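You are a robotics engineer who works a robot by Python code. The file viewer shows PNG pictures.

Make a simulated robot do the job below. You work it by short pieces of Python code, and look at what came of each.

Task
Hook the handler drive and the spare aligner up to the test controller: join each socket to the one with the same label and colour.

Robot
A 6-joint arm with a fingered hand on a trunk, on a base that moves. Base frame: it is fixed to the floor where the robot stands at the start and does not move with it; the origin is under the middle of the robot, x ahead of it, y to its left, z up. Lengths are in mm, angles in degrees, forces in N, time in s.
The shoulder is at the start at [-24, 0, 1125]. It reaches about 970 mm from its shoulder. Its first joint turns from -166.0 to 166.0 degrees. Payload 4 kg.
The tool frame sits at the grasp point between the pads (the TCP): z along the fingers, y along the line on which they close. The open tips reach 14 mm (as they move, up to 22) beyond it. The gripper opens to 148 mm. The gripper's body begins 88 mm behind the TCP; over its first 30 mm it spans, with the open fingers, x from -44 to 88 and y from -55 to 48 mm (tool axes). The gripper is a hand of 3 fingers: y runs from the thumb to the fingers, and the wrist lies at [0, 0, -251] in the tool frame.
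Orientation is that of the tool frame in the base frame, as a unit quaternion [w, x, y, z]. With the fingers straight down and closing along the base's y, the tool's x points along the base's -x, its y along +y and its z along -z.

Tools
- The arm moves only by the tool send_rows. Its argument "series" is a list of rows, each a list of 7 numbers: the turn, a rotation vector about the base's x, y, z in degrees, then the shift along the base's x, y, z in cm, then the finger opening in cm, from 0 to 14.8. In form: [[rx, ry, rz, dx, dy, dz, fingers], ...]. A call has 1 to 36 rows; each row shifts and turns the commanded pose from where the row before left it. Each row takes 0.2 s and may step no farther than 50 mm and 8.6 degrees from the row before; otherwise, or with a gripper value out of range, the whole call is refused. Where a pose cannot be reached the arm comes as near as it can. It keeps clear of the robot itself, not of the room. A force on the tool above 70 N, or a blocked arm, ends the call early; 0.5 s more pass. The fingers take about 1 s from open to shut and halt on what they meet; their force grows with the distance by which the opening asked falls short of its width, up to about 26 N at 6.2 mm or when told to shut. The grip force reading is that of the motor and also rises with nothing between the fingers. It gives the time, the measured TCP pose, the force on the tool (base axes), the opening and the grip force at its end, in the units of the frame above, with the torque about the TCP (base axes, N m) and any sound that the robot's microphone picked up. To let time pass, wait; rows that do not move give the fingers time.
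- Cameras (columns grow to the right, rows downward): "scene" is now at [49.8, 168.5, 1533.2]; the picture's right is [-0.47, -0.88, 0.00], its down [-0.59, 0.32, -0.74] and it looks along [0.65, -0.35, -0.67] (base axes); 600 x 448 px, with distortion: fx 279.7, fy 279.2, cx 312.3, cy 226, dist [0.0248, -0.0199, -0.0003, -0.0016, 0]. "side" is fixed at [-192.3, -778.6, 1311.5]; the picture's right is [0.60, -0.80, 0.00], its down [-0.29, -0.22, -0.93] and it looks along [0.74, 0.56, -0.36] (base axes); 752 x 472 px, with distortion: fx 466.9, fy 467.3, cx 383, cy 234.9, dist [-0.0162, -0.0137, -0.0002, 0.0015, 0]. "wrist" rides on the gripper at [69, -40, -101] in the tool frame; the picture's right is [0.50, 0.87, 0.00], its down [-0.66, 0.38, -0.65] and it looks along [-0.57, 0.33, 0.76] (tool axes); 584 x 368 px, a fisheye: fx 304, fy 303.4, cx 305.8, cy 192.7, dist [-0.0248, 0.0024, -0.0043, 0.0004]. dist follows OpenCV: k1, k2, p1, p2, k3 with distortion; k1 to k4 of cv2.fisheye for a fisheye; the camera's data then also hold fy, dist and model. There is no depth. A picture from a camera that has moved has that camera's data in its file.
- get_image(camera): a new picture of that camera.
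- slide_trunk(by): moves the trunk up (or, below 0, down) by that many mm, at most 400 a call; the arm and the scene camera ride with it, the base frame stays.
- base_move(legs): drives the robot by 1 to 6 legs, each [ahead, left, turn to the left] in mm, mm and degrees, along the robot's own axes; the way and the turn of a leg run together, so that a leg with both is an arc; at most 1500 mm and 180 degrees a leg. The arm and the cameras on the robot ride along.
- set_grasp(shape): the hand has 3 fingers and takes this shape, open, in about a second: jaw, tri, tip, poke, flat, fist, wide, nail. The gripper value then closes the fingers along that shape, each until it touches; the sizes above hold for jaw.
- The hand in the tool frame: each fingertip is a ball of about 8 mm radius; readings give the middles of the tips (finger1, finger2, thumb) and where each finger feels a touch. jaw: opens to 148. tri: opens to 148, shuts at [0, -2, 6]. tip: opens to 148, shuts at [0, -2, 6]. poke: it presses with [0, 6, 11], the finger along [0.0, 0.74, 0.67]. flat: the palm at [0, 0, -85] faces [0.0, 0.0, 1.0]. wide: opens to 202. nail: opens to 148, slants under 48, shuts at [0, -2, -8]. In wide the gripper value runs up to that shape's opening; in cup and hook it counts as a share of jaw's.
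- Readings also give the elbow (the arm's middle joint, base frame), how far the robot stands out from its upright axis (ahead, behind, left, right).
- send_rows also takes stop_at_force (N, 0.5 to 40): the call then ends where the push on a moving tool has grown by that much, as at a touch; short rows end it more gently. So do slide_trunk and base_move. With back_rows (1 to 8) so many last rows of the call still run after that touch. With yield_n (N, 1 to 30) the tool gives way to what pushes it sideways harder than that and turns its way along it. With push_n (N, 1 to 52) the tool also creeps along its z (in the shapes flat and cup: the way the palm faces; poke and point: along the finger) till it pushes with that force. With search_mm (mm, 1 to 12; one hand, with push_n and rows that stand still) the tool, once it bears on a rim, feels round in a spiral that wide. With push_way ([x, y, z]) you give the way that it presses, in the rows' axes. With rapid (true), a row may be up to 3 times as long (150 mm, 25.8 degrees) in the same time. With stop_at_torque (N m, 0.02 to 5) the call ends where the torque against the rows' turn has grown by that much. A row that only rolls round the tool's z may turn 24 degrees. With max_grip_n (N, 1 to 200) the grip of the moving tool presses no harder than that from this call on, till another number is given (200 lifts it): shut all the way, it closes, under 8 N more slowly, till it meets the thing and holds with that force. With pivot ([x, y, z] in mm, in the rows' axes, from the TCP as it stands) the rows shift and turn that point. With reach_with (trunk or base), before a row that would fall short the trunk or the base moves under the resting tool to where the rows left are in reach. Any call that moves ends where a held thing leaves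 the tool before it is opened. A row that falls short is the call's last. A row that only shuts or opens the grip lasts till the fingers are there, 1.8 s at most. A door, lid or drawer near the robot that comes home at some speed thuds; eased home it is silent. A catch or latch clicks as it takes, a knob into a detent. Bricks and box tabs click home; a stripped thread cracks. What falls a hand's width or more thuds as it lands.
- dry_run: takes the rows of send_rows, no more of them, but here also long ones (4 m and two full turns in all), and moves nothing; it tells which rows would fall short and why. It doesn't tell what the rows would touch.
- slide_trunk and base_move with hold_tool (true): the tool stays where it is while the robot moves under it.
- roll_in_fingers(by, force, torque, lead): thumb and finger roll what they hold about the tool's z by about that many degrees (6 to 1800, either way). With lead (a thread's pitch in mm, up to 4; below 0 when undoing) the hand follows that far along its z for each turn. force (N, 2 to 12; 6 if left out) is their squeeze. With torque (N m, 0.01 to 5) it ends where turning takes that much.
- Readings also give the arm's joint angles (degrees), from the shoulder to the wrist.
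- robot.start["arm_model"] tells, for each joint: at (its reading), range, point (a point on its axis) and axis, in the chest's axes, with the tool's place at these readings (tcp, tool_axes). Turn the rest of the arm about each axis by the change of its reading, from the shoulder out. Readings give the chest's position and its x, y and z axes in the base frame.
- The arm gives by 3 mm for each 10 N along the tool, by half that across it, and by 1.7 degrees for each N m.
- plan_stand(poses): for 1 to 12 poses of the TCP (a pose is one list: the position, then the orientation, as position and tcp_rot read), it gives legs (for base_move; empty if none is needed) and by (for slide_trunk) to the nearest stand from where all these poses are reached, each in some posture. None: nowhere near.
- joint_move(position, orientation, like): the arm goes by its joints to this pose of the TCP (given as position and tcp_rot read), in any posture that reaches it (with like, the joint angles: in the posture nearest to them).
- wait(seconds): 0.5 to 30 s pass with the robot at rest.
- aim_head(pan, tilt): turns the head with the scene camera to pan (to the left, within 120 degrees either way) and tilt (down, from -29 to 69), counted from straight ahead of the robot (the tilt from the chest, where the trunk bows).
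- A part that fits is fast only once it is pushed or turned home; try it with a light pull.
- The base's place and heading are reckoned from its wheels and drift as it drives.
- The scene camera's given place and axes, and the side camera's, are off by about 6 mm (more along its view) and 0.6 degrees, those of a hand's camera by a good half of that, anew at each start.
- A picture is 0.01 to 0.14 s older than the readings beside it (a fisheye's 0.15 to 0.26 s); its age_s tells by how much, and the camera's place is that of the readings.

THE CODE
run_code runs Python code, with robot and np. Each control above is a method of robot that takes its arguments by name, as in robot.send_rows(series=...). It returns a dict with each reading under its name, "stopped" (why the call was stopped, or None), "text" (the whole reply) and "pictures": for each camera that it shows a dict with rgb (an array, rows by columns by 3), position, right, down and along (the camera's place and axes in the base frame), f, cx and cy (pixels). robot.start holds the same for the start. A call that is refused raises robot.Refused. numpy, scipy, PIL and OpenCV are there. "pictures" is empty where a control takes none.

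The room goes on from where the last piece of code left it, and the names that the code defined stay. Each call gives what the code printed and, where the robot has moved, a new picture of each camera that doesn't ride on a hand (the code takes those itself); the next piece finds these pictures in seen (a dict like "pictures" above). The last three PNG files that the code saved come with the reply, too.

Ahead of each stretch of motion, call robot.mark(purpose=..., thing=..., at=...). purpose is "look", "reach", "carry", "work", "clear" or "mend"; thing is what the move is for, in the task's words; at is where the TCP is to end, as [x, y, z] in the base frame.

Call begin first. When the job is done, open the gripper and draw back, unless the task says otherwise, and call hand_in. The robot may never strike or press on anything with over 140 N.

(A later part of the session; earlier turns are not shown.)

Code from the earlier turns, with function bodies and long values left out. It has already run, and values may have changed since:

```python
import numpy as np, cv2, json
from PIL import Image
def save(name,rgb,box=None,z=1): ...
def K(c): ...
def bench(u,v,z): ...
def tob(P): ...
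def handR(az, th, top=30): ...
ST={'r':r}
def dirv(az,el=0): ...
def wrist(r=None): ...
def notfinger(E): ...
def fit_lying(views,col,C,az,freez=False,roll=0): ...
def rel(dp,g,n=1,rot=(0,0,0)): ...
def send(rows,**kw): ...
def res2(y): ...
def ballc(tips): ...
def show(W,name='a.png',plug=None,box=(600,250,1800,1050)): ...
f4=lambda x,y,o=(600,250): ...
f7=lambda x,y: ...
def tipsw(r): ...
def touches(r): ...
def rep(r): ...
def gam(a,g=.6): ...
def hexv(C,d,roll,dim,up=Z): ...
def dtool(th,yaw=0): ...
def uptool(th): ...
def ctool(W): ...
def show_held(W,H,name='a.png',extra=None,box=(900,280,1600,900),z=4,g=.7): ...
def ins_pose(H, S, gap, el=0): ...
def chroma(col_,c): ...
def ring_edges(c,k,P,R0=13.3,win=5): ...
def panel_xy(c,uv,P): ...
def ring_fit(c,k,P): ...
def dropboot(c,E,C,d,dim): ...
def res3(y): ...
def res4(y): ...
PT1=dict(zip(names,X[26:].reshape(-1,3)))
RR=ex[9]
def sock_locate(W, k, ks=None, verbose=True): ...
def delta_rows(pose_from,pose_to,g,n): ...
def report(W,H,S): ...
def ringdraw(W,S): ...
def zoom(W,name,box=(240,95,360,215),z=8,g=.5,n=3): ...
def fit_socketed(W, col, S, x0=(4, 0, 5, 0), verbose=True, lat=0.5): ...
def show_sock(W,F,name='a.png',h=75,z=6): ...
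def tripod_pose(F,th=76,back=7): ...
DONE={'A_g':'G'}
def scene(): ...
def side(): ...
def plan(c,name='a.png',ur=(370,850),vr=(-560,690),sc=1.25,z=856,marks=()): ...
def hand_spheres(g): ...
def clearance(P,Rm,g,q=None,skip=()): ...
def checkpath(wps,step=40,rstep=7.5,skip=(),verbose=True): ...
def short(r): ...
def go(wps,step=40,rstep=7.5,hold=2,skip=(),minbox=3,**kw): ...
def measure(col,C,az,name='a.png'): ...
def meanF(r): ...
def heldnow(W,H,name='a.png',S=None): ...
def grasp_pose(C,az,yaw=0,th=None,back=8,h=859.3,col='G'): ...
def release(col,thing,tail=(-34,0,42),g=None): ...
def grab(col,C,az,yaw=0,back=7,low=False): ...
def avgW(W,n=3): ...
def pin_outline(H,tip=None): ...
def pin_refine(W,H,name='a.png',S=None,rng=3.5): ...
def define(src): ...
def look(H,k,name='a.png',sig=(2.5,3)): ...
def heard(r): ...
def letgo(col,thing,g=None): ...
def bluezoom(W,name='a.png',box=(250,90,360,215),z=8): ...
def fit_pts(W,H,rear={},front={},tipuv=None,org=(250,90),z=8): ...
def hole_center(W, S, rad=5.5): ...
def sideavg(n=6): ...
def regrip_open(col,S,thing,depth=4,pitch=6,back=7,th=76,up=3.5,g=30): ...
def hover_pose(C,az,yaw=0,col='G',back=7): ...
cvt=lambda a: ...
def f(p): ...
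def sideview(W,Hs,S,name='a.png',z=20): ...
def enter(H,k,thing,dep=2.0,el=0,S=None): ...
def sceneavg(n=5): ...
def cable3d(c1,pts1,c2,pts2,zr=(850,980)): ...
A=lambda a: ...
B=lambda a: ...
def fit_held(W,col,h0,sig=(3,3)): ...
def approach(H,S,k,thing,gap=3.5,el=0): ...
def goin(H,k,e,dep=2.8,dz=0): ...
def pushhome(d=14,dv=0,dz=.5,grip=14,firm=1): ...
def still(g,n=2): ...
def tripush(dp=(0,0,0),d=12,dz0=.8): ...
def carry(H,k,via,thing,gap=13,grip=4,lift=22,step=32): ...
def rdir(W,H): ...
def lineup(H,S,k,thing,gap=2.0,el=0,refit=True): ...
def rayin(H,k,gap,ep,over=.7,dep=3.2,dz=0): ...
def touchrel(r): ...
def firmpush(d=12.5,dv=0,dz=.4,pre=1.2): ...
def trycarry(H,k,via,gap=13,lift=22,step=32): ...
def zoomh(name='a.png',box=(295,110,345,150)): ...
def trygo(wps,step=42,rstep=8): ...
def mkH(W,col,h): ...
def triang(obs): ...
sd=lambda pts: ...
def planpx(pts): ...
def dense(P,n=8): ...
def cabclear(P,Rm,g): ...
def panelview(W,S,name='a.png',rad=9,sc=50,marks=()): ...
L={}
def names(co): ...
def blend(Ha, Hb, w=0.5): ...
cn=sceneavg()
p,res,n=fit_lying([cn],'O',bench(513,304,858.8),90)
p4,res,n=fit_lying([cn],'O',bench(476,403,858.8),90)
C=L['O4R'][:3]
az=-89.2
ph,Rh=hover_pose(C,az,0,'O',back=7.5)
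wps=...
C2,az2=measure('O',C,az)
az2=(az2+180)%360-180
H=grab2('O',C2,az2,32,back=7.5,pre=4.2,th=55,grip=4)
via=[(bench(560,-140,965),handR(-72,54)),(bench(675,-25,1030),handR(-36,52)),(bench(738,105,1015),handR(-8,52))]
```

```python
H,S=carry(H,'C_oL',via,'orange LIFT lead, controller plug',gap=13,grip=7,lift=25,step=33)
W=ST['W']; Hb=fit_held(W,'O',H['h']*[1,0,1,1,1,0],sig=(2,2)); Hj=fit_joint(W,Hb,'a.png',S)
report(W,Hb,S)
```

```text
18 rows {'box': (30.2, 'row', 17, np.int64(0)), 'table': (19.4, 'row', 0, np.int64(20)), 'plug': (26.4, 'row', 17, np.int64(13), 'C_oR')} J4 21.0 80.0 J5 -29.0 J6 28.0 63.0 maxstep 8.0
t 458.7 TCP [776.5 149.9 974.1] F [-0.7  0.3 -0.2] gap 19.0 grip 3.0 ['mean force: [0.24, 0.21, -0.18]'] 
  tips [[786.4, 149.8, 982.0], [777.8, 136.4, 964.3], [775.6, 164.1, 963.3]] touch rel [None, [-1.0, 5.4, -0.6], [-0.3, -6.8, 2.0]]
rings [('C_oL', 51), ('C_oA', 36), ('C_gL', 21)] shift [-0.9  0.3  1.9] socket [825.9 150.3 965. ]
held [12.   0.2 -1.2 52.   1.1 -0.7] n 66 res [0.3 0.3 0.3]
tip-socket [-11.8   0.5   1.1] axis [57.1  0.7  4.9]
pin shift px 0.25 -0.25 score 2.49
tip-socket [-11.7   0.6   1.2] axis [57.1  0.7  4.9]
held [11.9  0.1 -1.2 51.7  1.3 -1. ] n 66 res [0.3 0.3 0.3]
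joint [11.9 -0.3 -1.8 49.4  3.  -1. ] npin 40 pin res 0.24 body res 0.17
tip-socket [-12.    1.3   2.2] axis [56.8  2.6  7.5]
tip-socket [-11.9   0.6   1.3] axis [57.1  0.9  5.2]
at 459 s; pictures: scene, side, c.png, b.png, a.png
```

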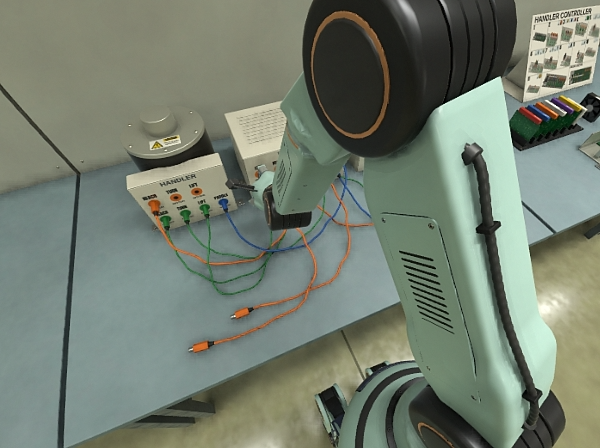

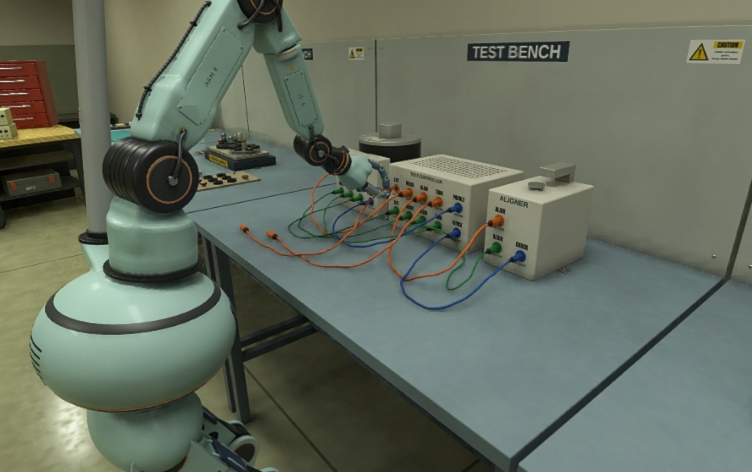

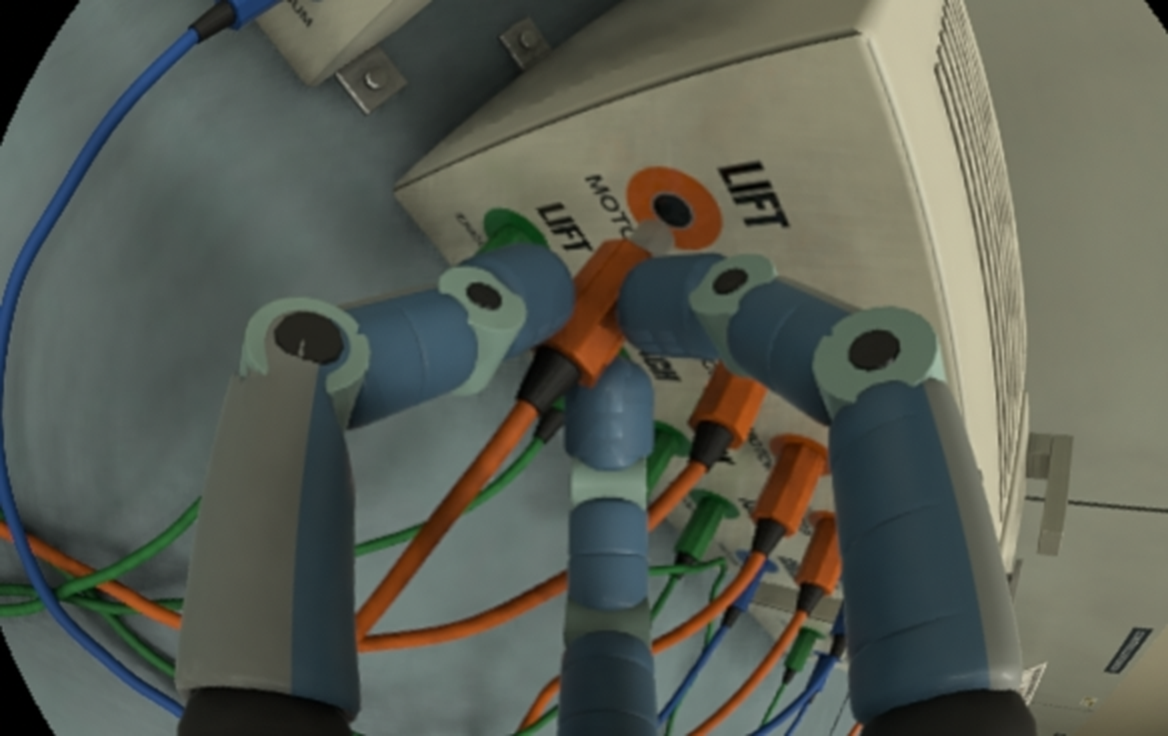

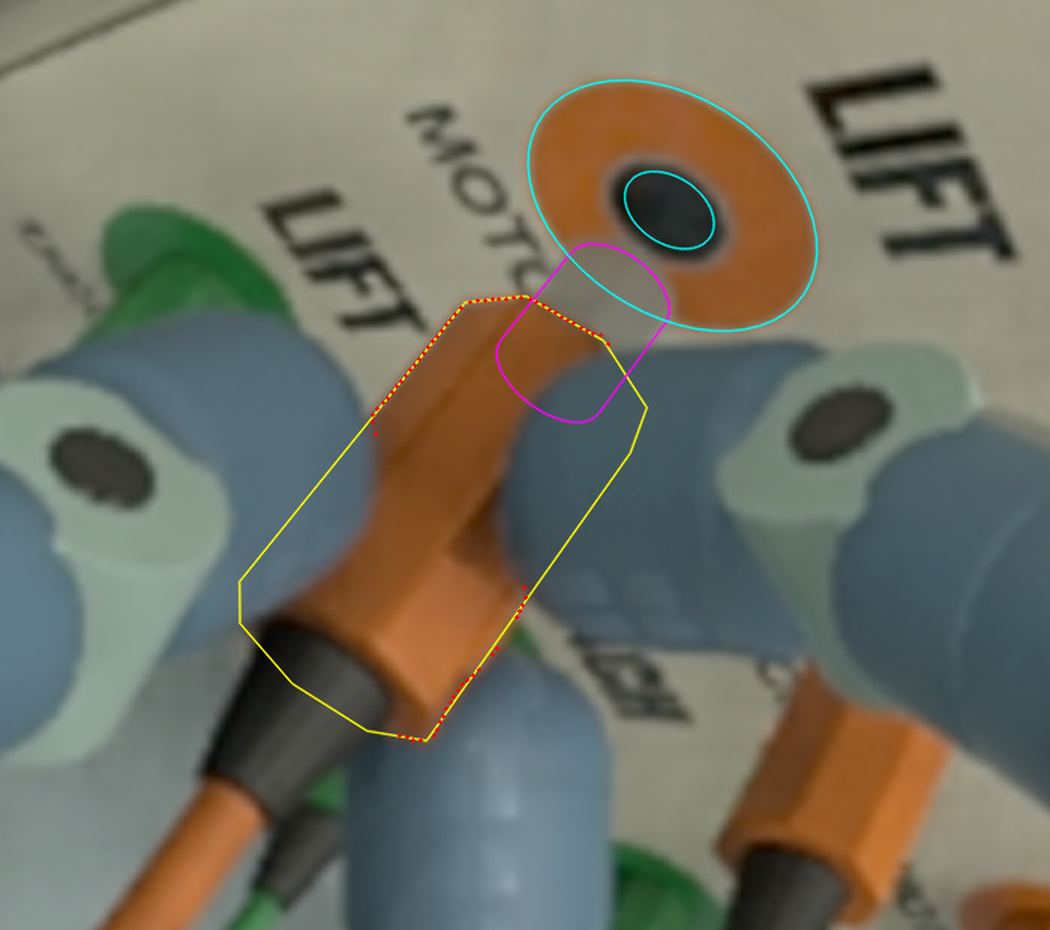

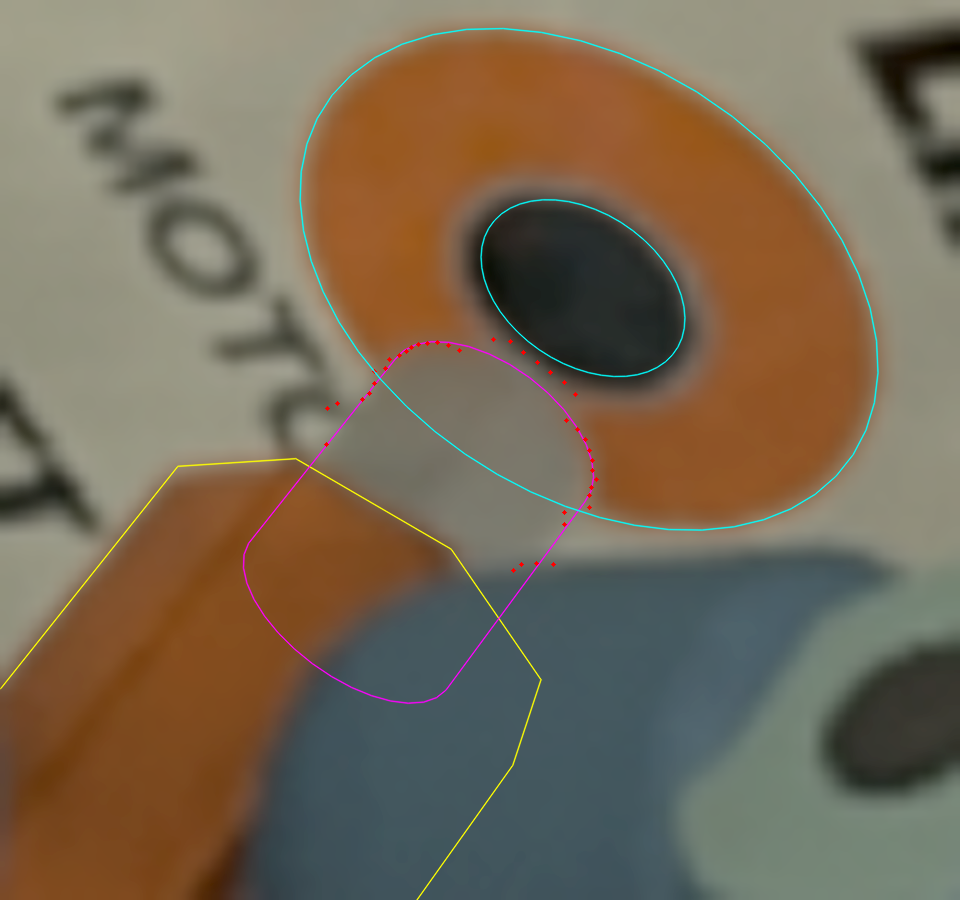

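```python
Hm=blend(Hb,Hj,.85)
H,S,e=approach2(Hm,S,'C_oL','orange LIFT lead, controller plug',gap=4,el=1)
W=ST['W']; panelview(W,S,'c.png',rad=15,sc=30,marks=[(0,0,RR),(0,0,5.3)])
```

```text
t 459.8 TCP [785.1 150.1 975.5] F [-0.2 -0.5  0.4] gap 19.2 grip 3.4 ['mean force: [-0.04, 0.48, -0.33]'] 
  tips [[795.8, 149.7, 982.3], [784.9, 136.7, 965.6], [783.6, 164.4, 964.9]] touch rel [None, [-1.0, 5.4, 0.6], [0.8, -5.8, 1.2]]
rings [('C_oL', 39), ('C_oA', 31)] shift [0.1 0.  1.8] socket [826.9 150.  964.8]
pin shift px 1.0 -0.5 score 1.46
tip-socket [-4.5  0.1 -0.3] axis [57.3  0.6  1.2]
tip-socket [-4.1  0.   0.1] axis [57.3  0.6  1.2]
err [-4.1  0.   0.1]
at 460 s; pictures: scene, side, a.png, b.png, c.png
```

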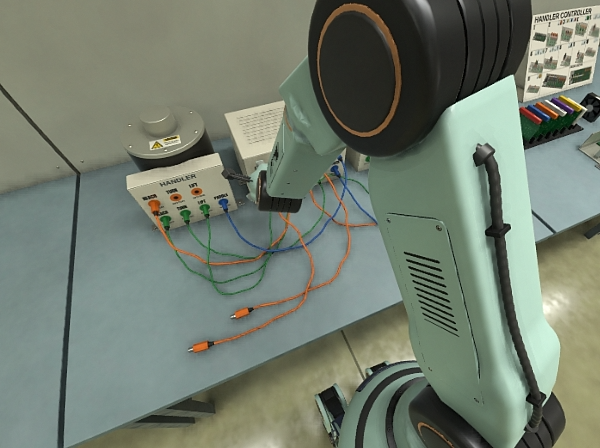

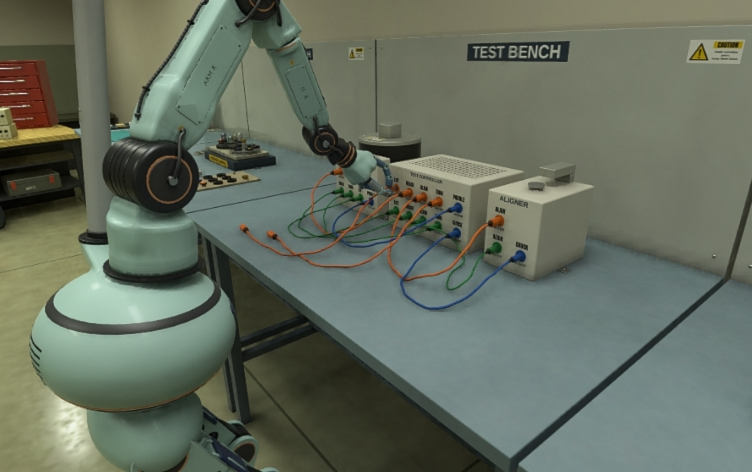

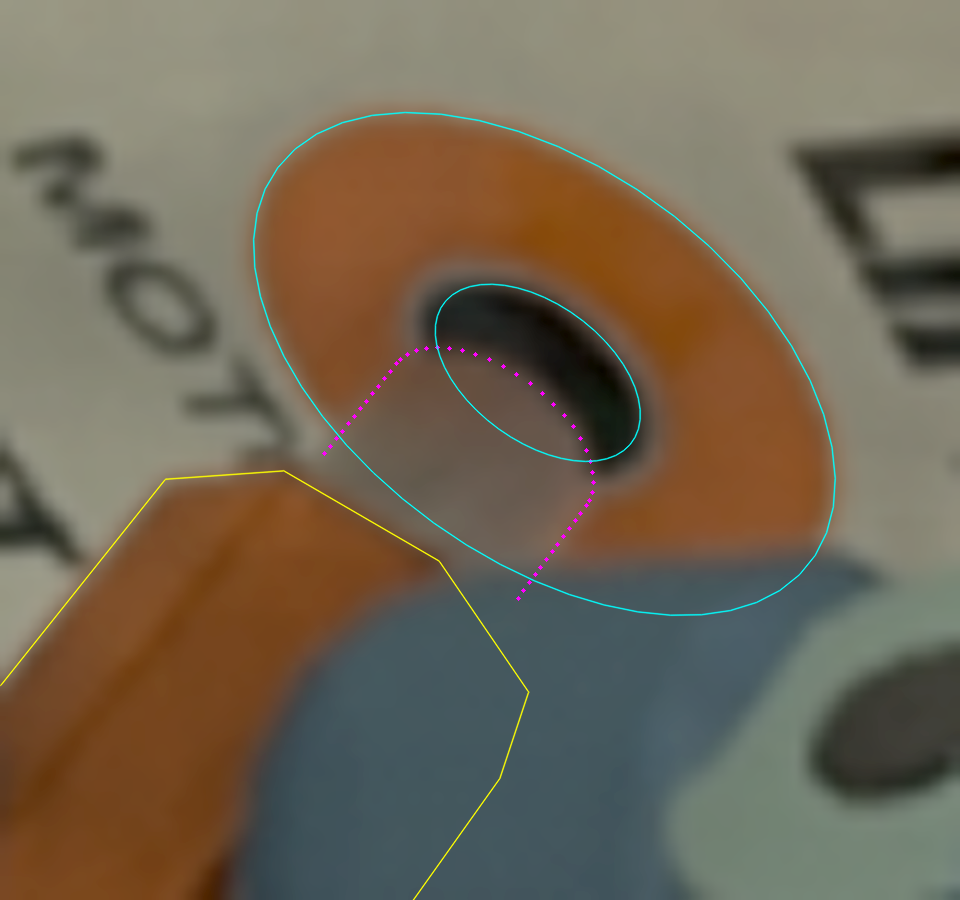

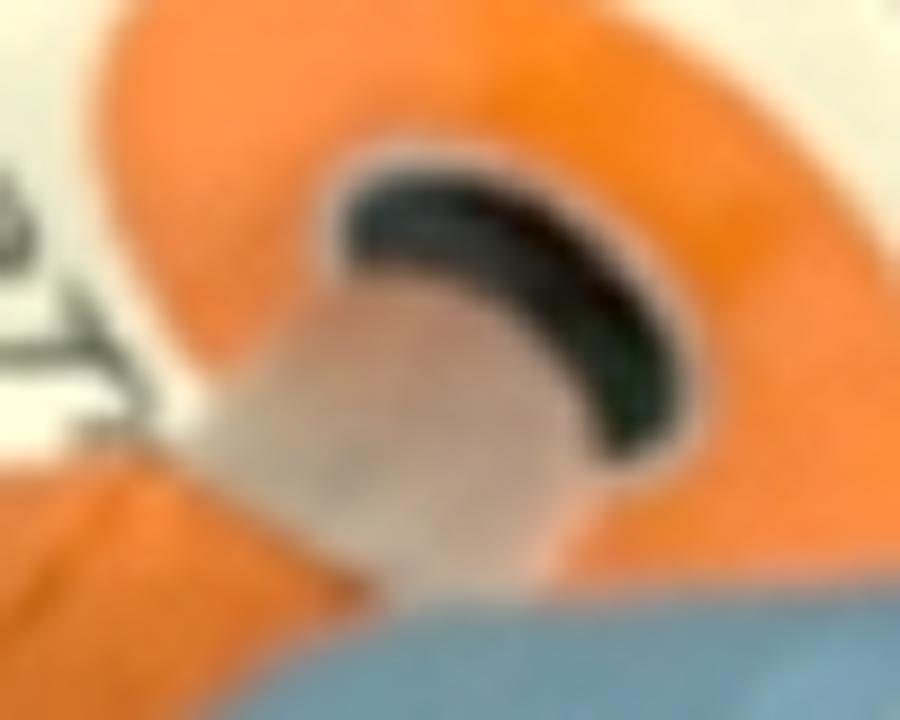

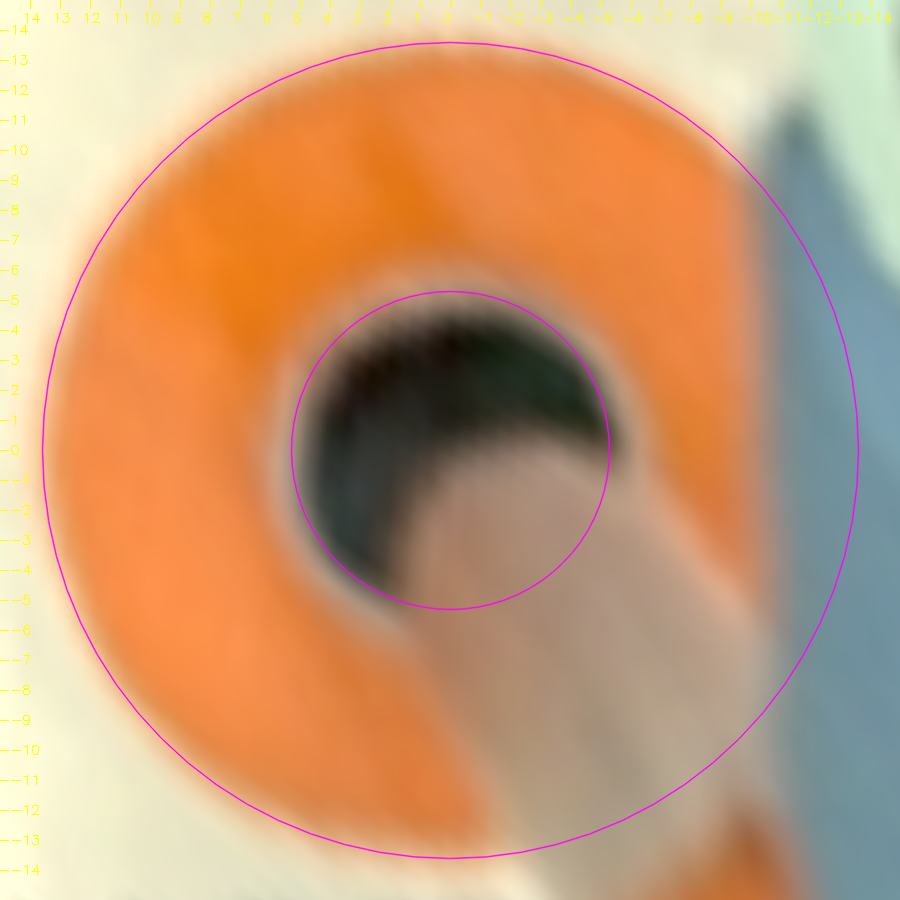

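```python
e=np.array([-4.3,0.3,0.6])
S=slidein2(Hm,'C_oL',e,pre=1.2,over=1.0,dep=3.7)
panelview(ST['W'],S,'c.png',rad=15,sc=30,marks=[(0,0,RR),(0,0,5.3)])
```

```text
t 461.7 TCP [792.8 150.1 974.7] F [-0.4  0.1 -0.7] gap 18.6 grip 3.2 ['mean force: [-0.8, 0.04, 0.07]'] 
  tips [[803.4, 149.6, 981.5], [790.6, 138.2, 966.6], [792.6, 163.4, 966.8]] touch rel [None, [-0.4, 5.2, -0.8], [-0.1, -4.3, -0.9]]
F [-0.8 -0.2  0.1] ray [ 1.  -0.8 -1.2]
rings [('C_oL', 35), ('C_oR', 21), ('C_oA', 41)] shift [-0.5  0.3  0.7] socket [826.4 150.3 963.8]
tip-socket [ 3.4 -0.1 -0.4] axis [57.3  0.5  1.2]
at 462 s; pictures: scene, side, a.png, b.png, c.png
```

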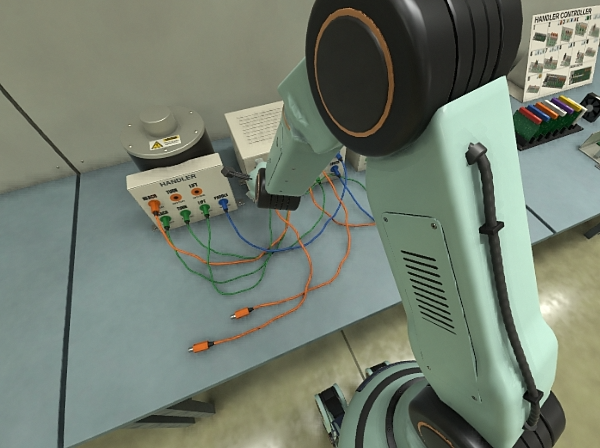

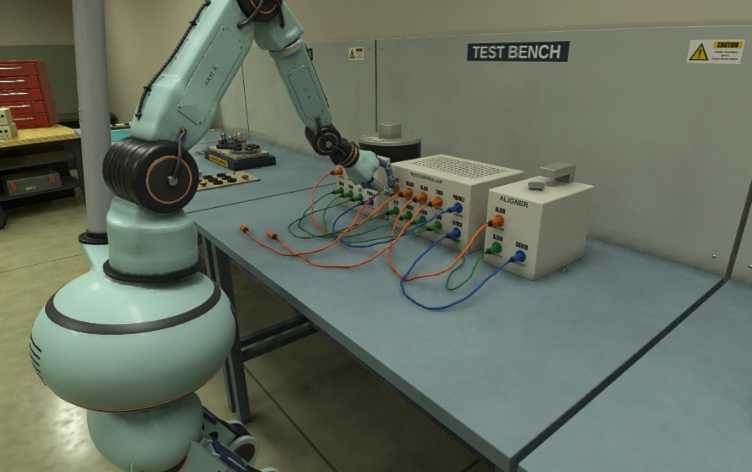

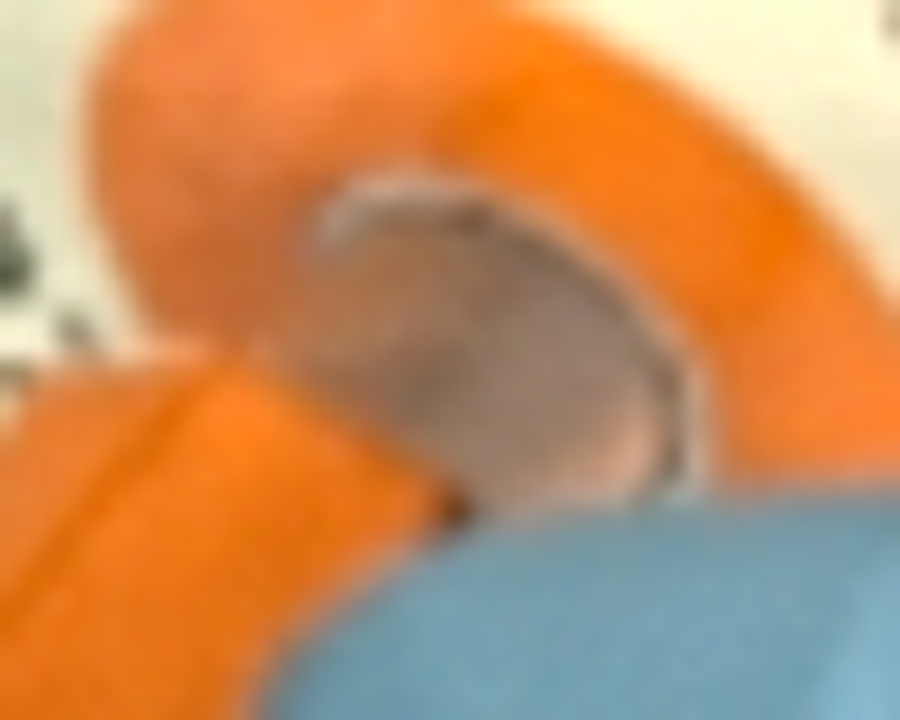

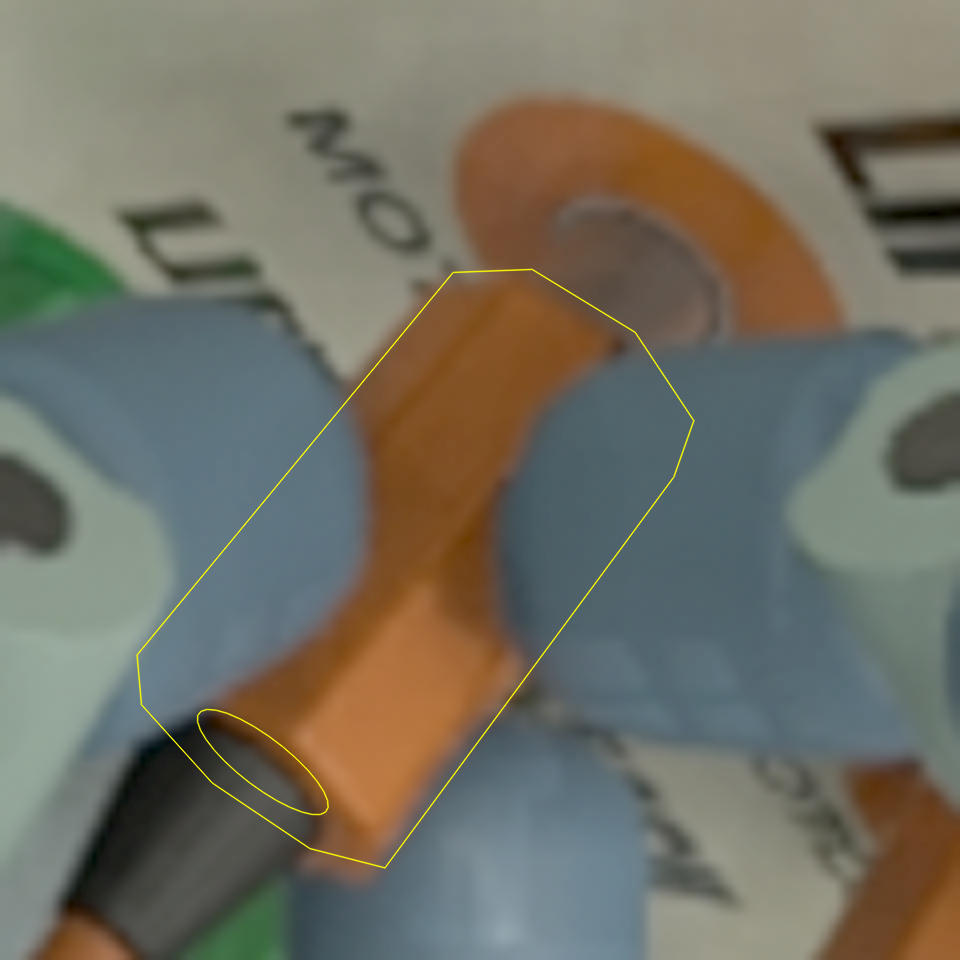

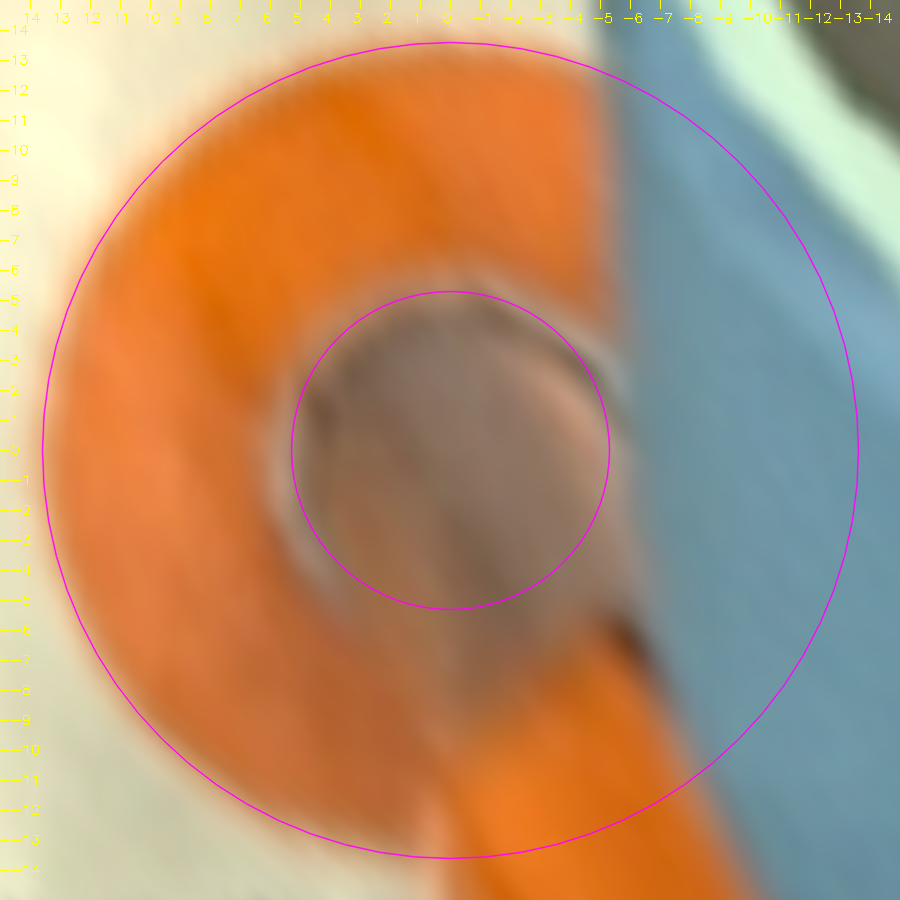

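```python
r=send(rel(bench(1.7,0,.4),8,1)+rel(bench(2,0,.3),0,1)+still(0,1)+rel(bench(14.0,0,0),0,7)+still(0,2),max_grip_n=14,stop_at_force=14); rep(r); print(tob(meanF(r)))
W=avgW(wrist()); ST['W']=W; zoom(W,'b.png',(240,90,370,215),7,.6)
```

```text
t 464.3 TCP [804.2 149.9 977.4] F [-1.7 -0.   1.5] gap 17.5 grip 14.5 ['heard: snap'] stopped in row 11: the force on the tool changed by as much as was asked; the commanded pose now lies on the row's line, as far along as the tool got
  tips [[810.0, 150.6, 982.1], [802.1, 139.3, 969.1], [803.6, 161.6, 970.1]] touch rel [[3.9, -1.1, -8.9], [0.3, 3.9, -0.1], [0.2, -2.2, -1.2]]
[-1.7 -0.   1.5]
at 464 s; pictures: scene, side, b.png
```

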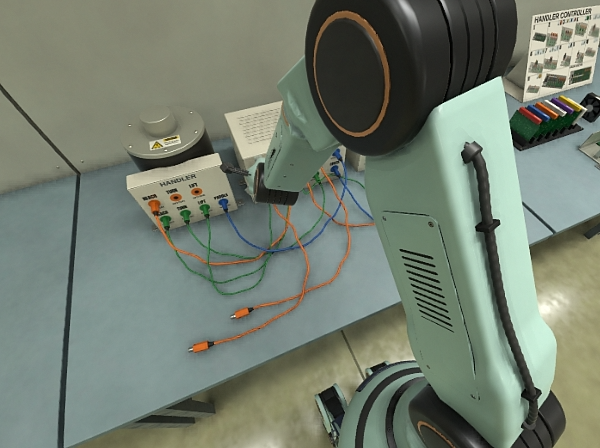

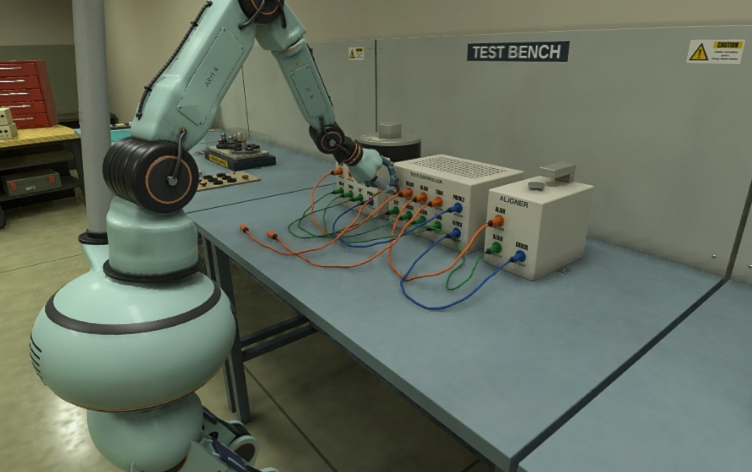

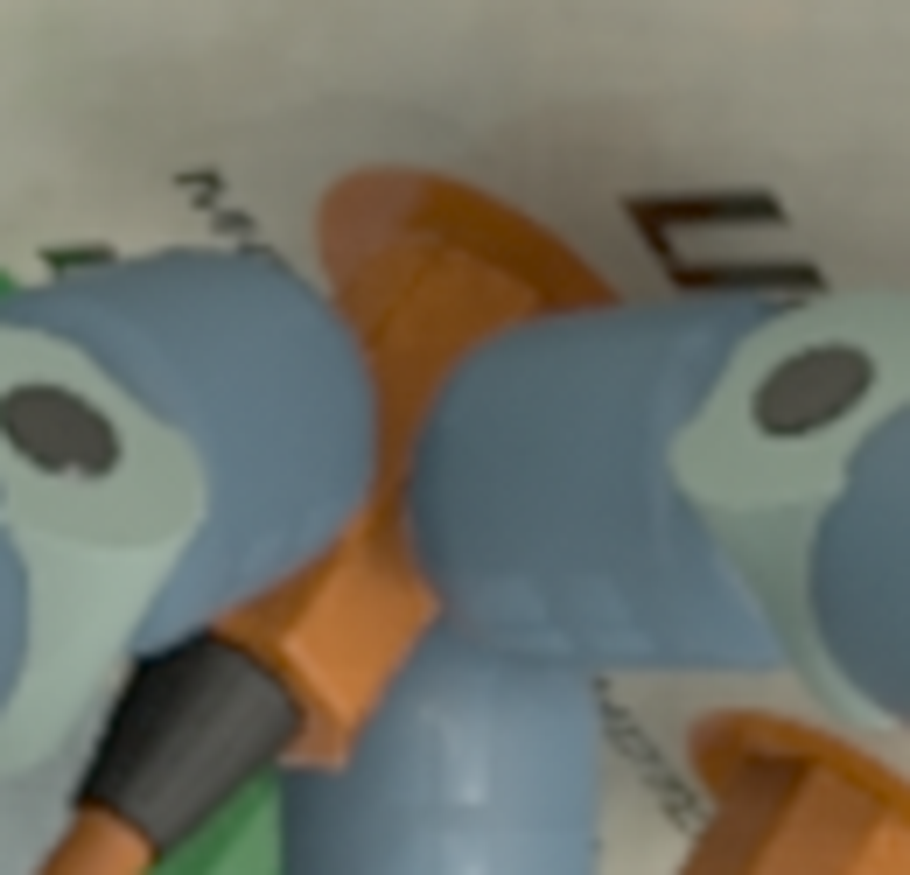

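```python
DONE['C_oL']='O'
S=fixS(W,sock_locate(W,'C_oL')); overlay(W,'O',S,[(11,0,0),(9,0,0)],'a.png',z=8,h=60)
cn=sceneavg()
p3,res,n=fit_lying([cn],'O',bench(513,303,858.8),90); print(tob(p3[:3]),p3[3].round(1),res.round(2),n)
p4,res,n=fit_lying([cn],'O',bench(476,403,858.8),90); print(tob(p4[:3]),p4[3].round(1),res.round(2),n)
plan(cn,'b.png',ur=(380,850),vr=(-150,520),sc=1.6,z=853.5)
footprint(cn,'O',p4[:3],p4[3],0,g=32,name='c.png',th=55,back=7.5)
C=p4[:3]; az=p4[3]
pg,Rg=grasp_pose(C,az,0,col='O',back=7.5); hs=hand_spheres(32); Cc=hs[:,:3]@Rg.T+pg
ax=np.array([p3[:3]+dirv(p3[3])*t for t in np.linspace(-15,24,12)]); print('clear of O3L',(np.linalg.norm(Cc[:,None]-ax[None],axis=2)-hs[:,3:4]-9).min())
```

```text
rings [('C_oL', 24), ('C_oR', 47), ('C_oA', 42)] shift [-0.2  0.7  1.7] socket [826.6 150.7 964.9]
[513.3 302.9 858.8] 88.9 0.26 [29]
[476.2 402.8 858.8] 83.2 0.26 [32]
clear of O3L -0.28617968671504457
at 464 s; pictures: a.png, b.png, c.png
```

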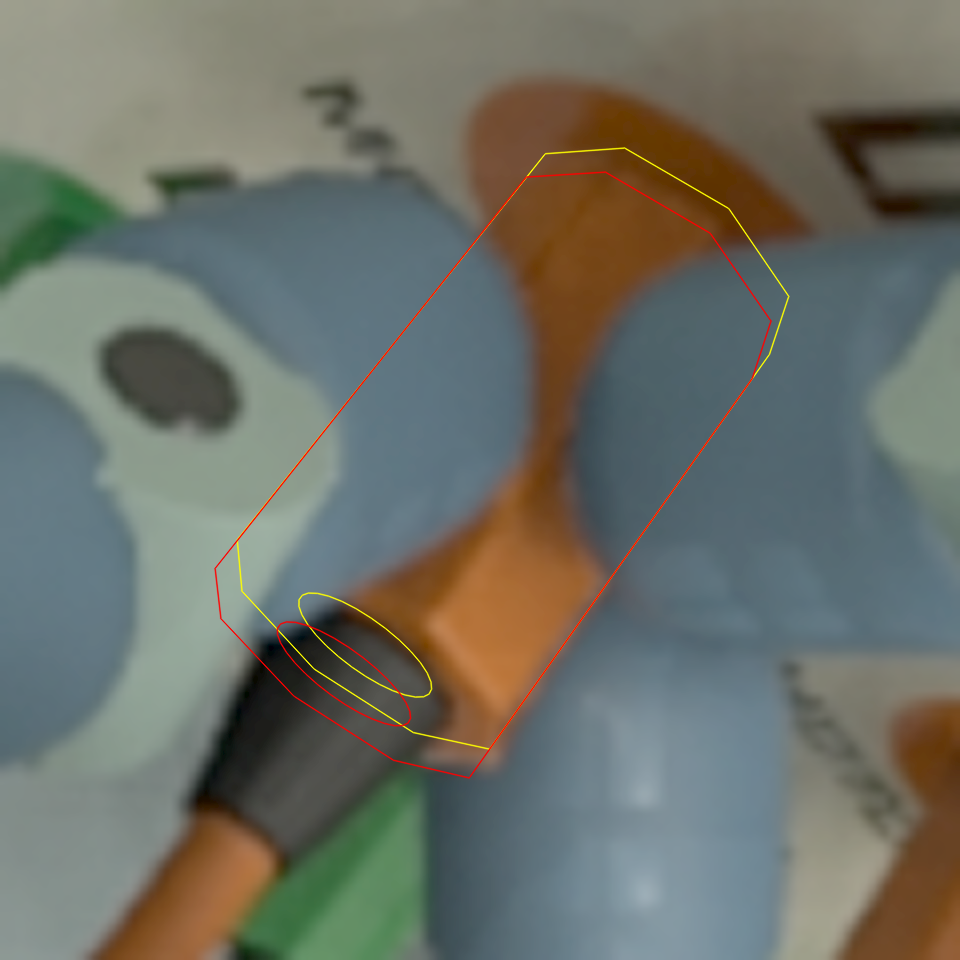

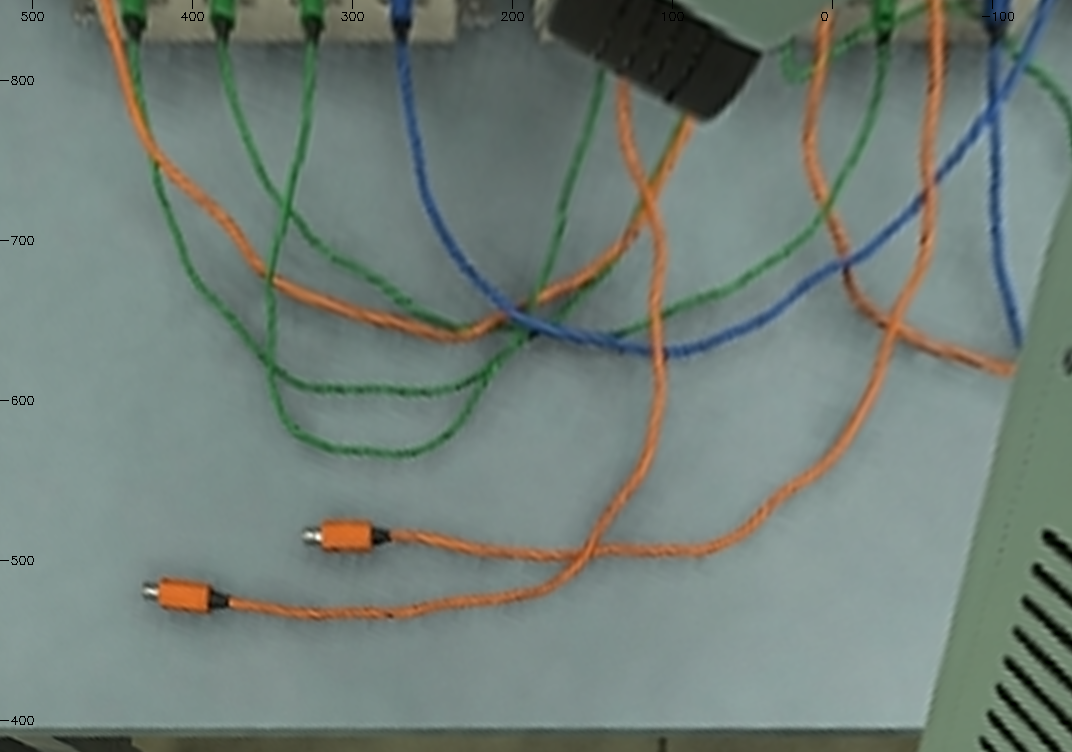

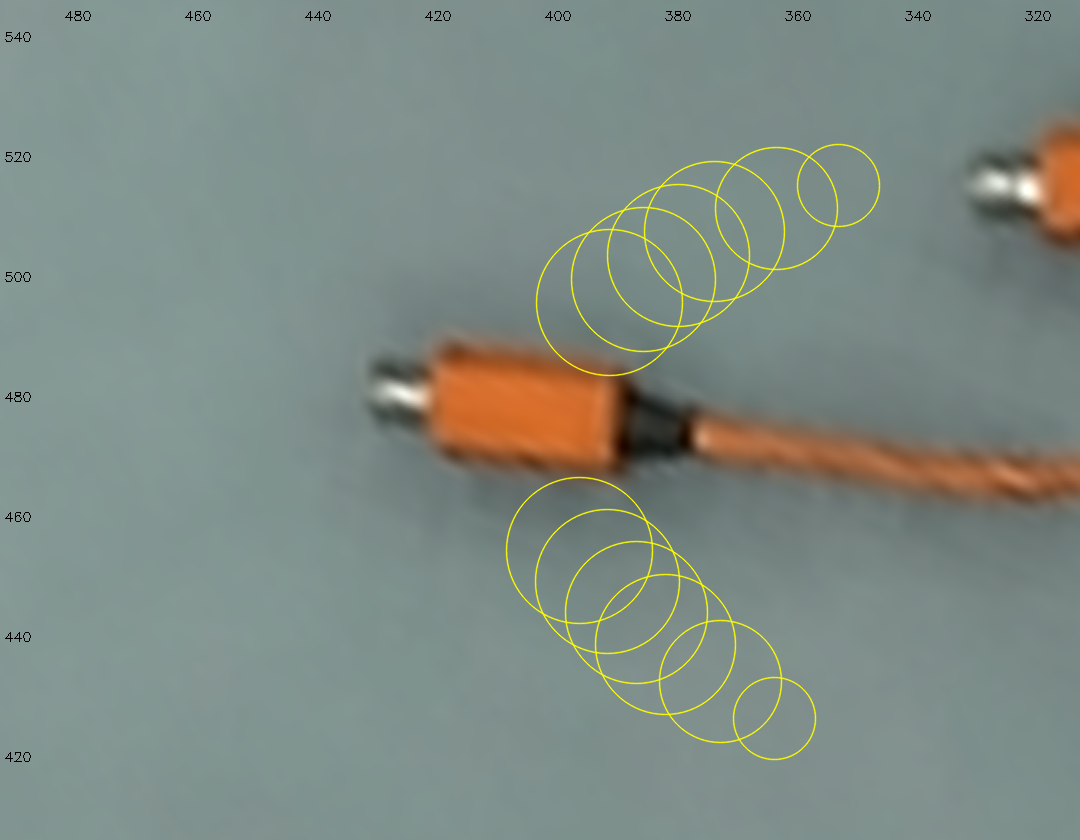

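```python
ph,Rh=hover_pose(C,az,0,'O',back=7.5)
letgo('O','orange LIFT lead, controller plug',g=30)
W=avgW(wrist()); S=fixS(W,sock_locate(W,'C_oL')); overlay(W,'O',S,[(11,0,0),(9,0,0)],'a.png',z=8,h=60); save('b.png',W['rgb'],None,2)
wps=[(bench(755,156,1002),handR(4,51),30),(bench(640,290,1000),handR(42,53),32),(bench(505,355,930),handR(76,55),32),(ph,Rh,32)]
print(trygo(wps))
```

```text
t 465.6 TCP [786.9 150.8 976.4] F [0.1 0.4 0.1] gap 29.6 grip 0.1 [] 
rings [('C_oL', 35), ('C_oR', 32), ('C_oA', 48)] shift [-1.7  1.4 -0.6] socket [825.2 151.4 962.5]
True every row is in reach
fingertips at the last pose, as now be
True
at 466 s; pictures: scene, side, a.png, b.png
```

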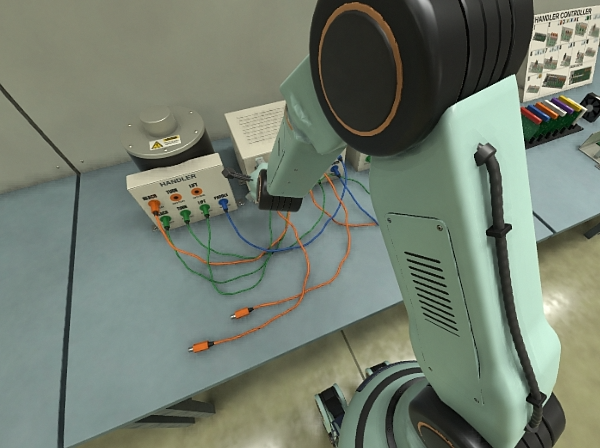

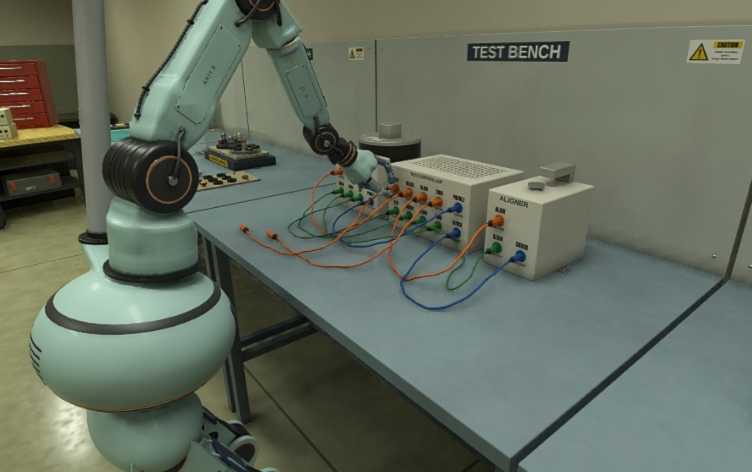

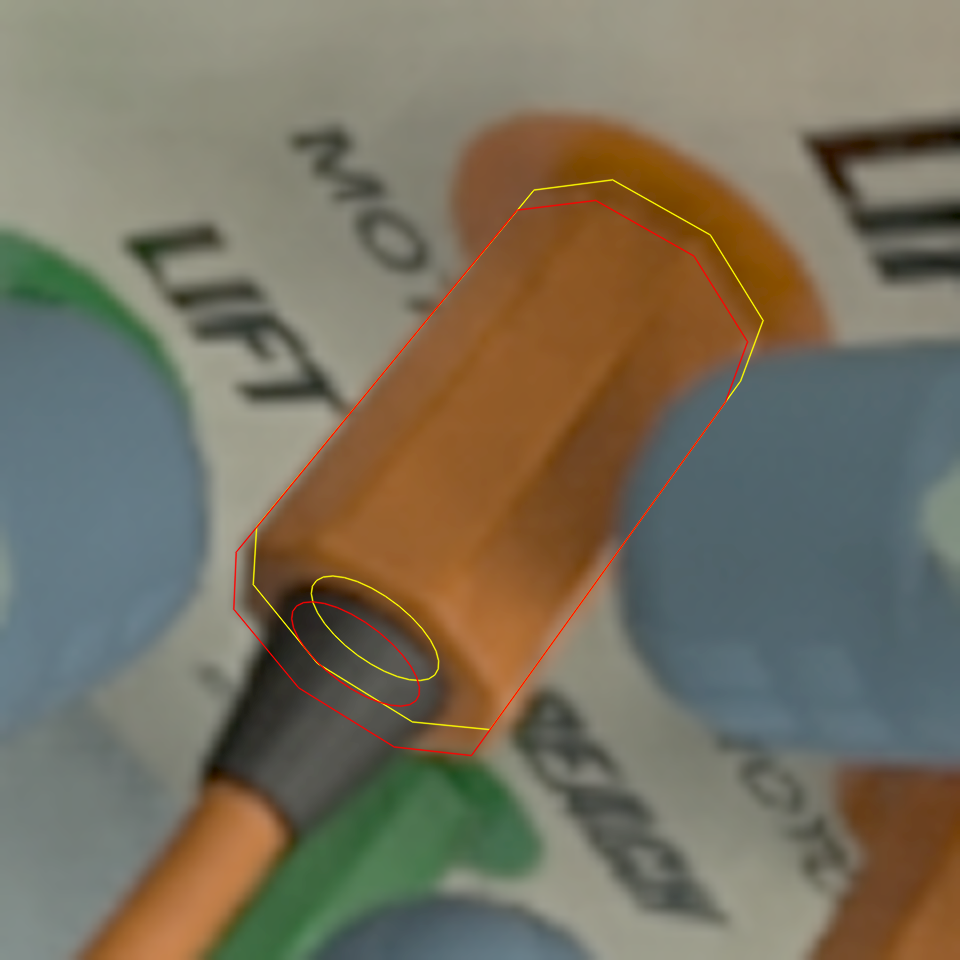

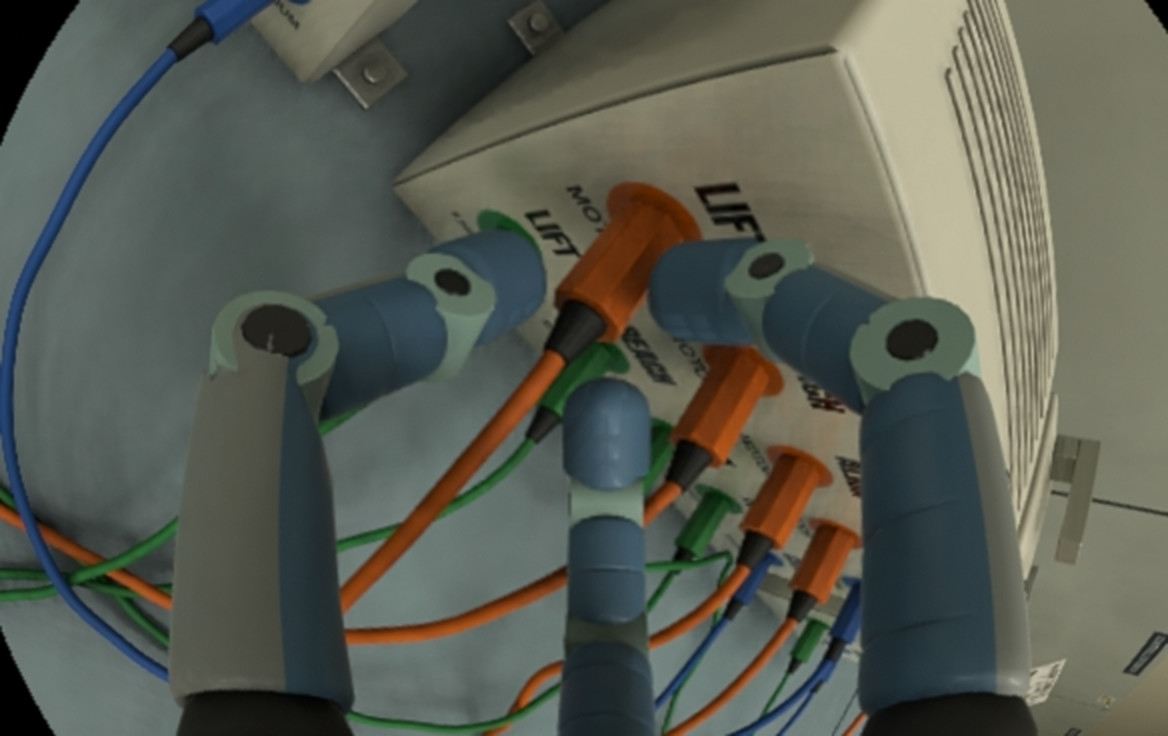

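```python
W=avgW(wrist(),6)
ims=[]
for k in ['C_oR','C_oA','C_oT']:
    Sk=S+PT1[k]-PT1['C_oL']; overlay(W,'O',Sk,[(11,0,0),(9,0,0)],'t.png',z=10,h=40 if k=='C_oR' else 30); ims.append(np.array(Image.open('t.png').resize((600,600))))
save('a.png',np.hstack(ims[:2]))
cS=sideavg(); save('b.png',gam(cS['rgb'],.8),(375,175,475,250),10)
```

```text
at 466 s; pictures: t.png, a.png, b.png
```

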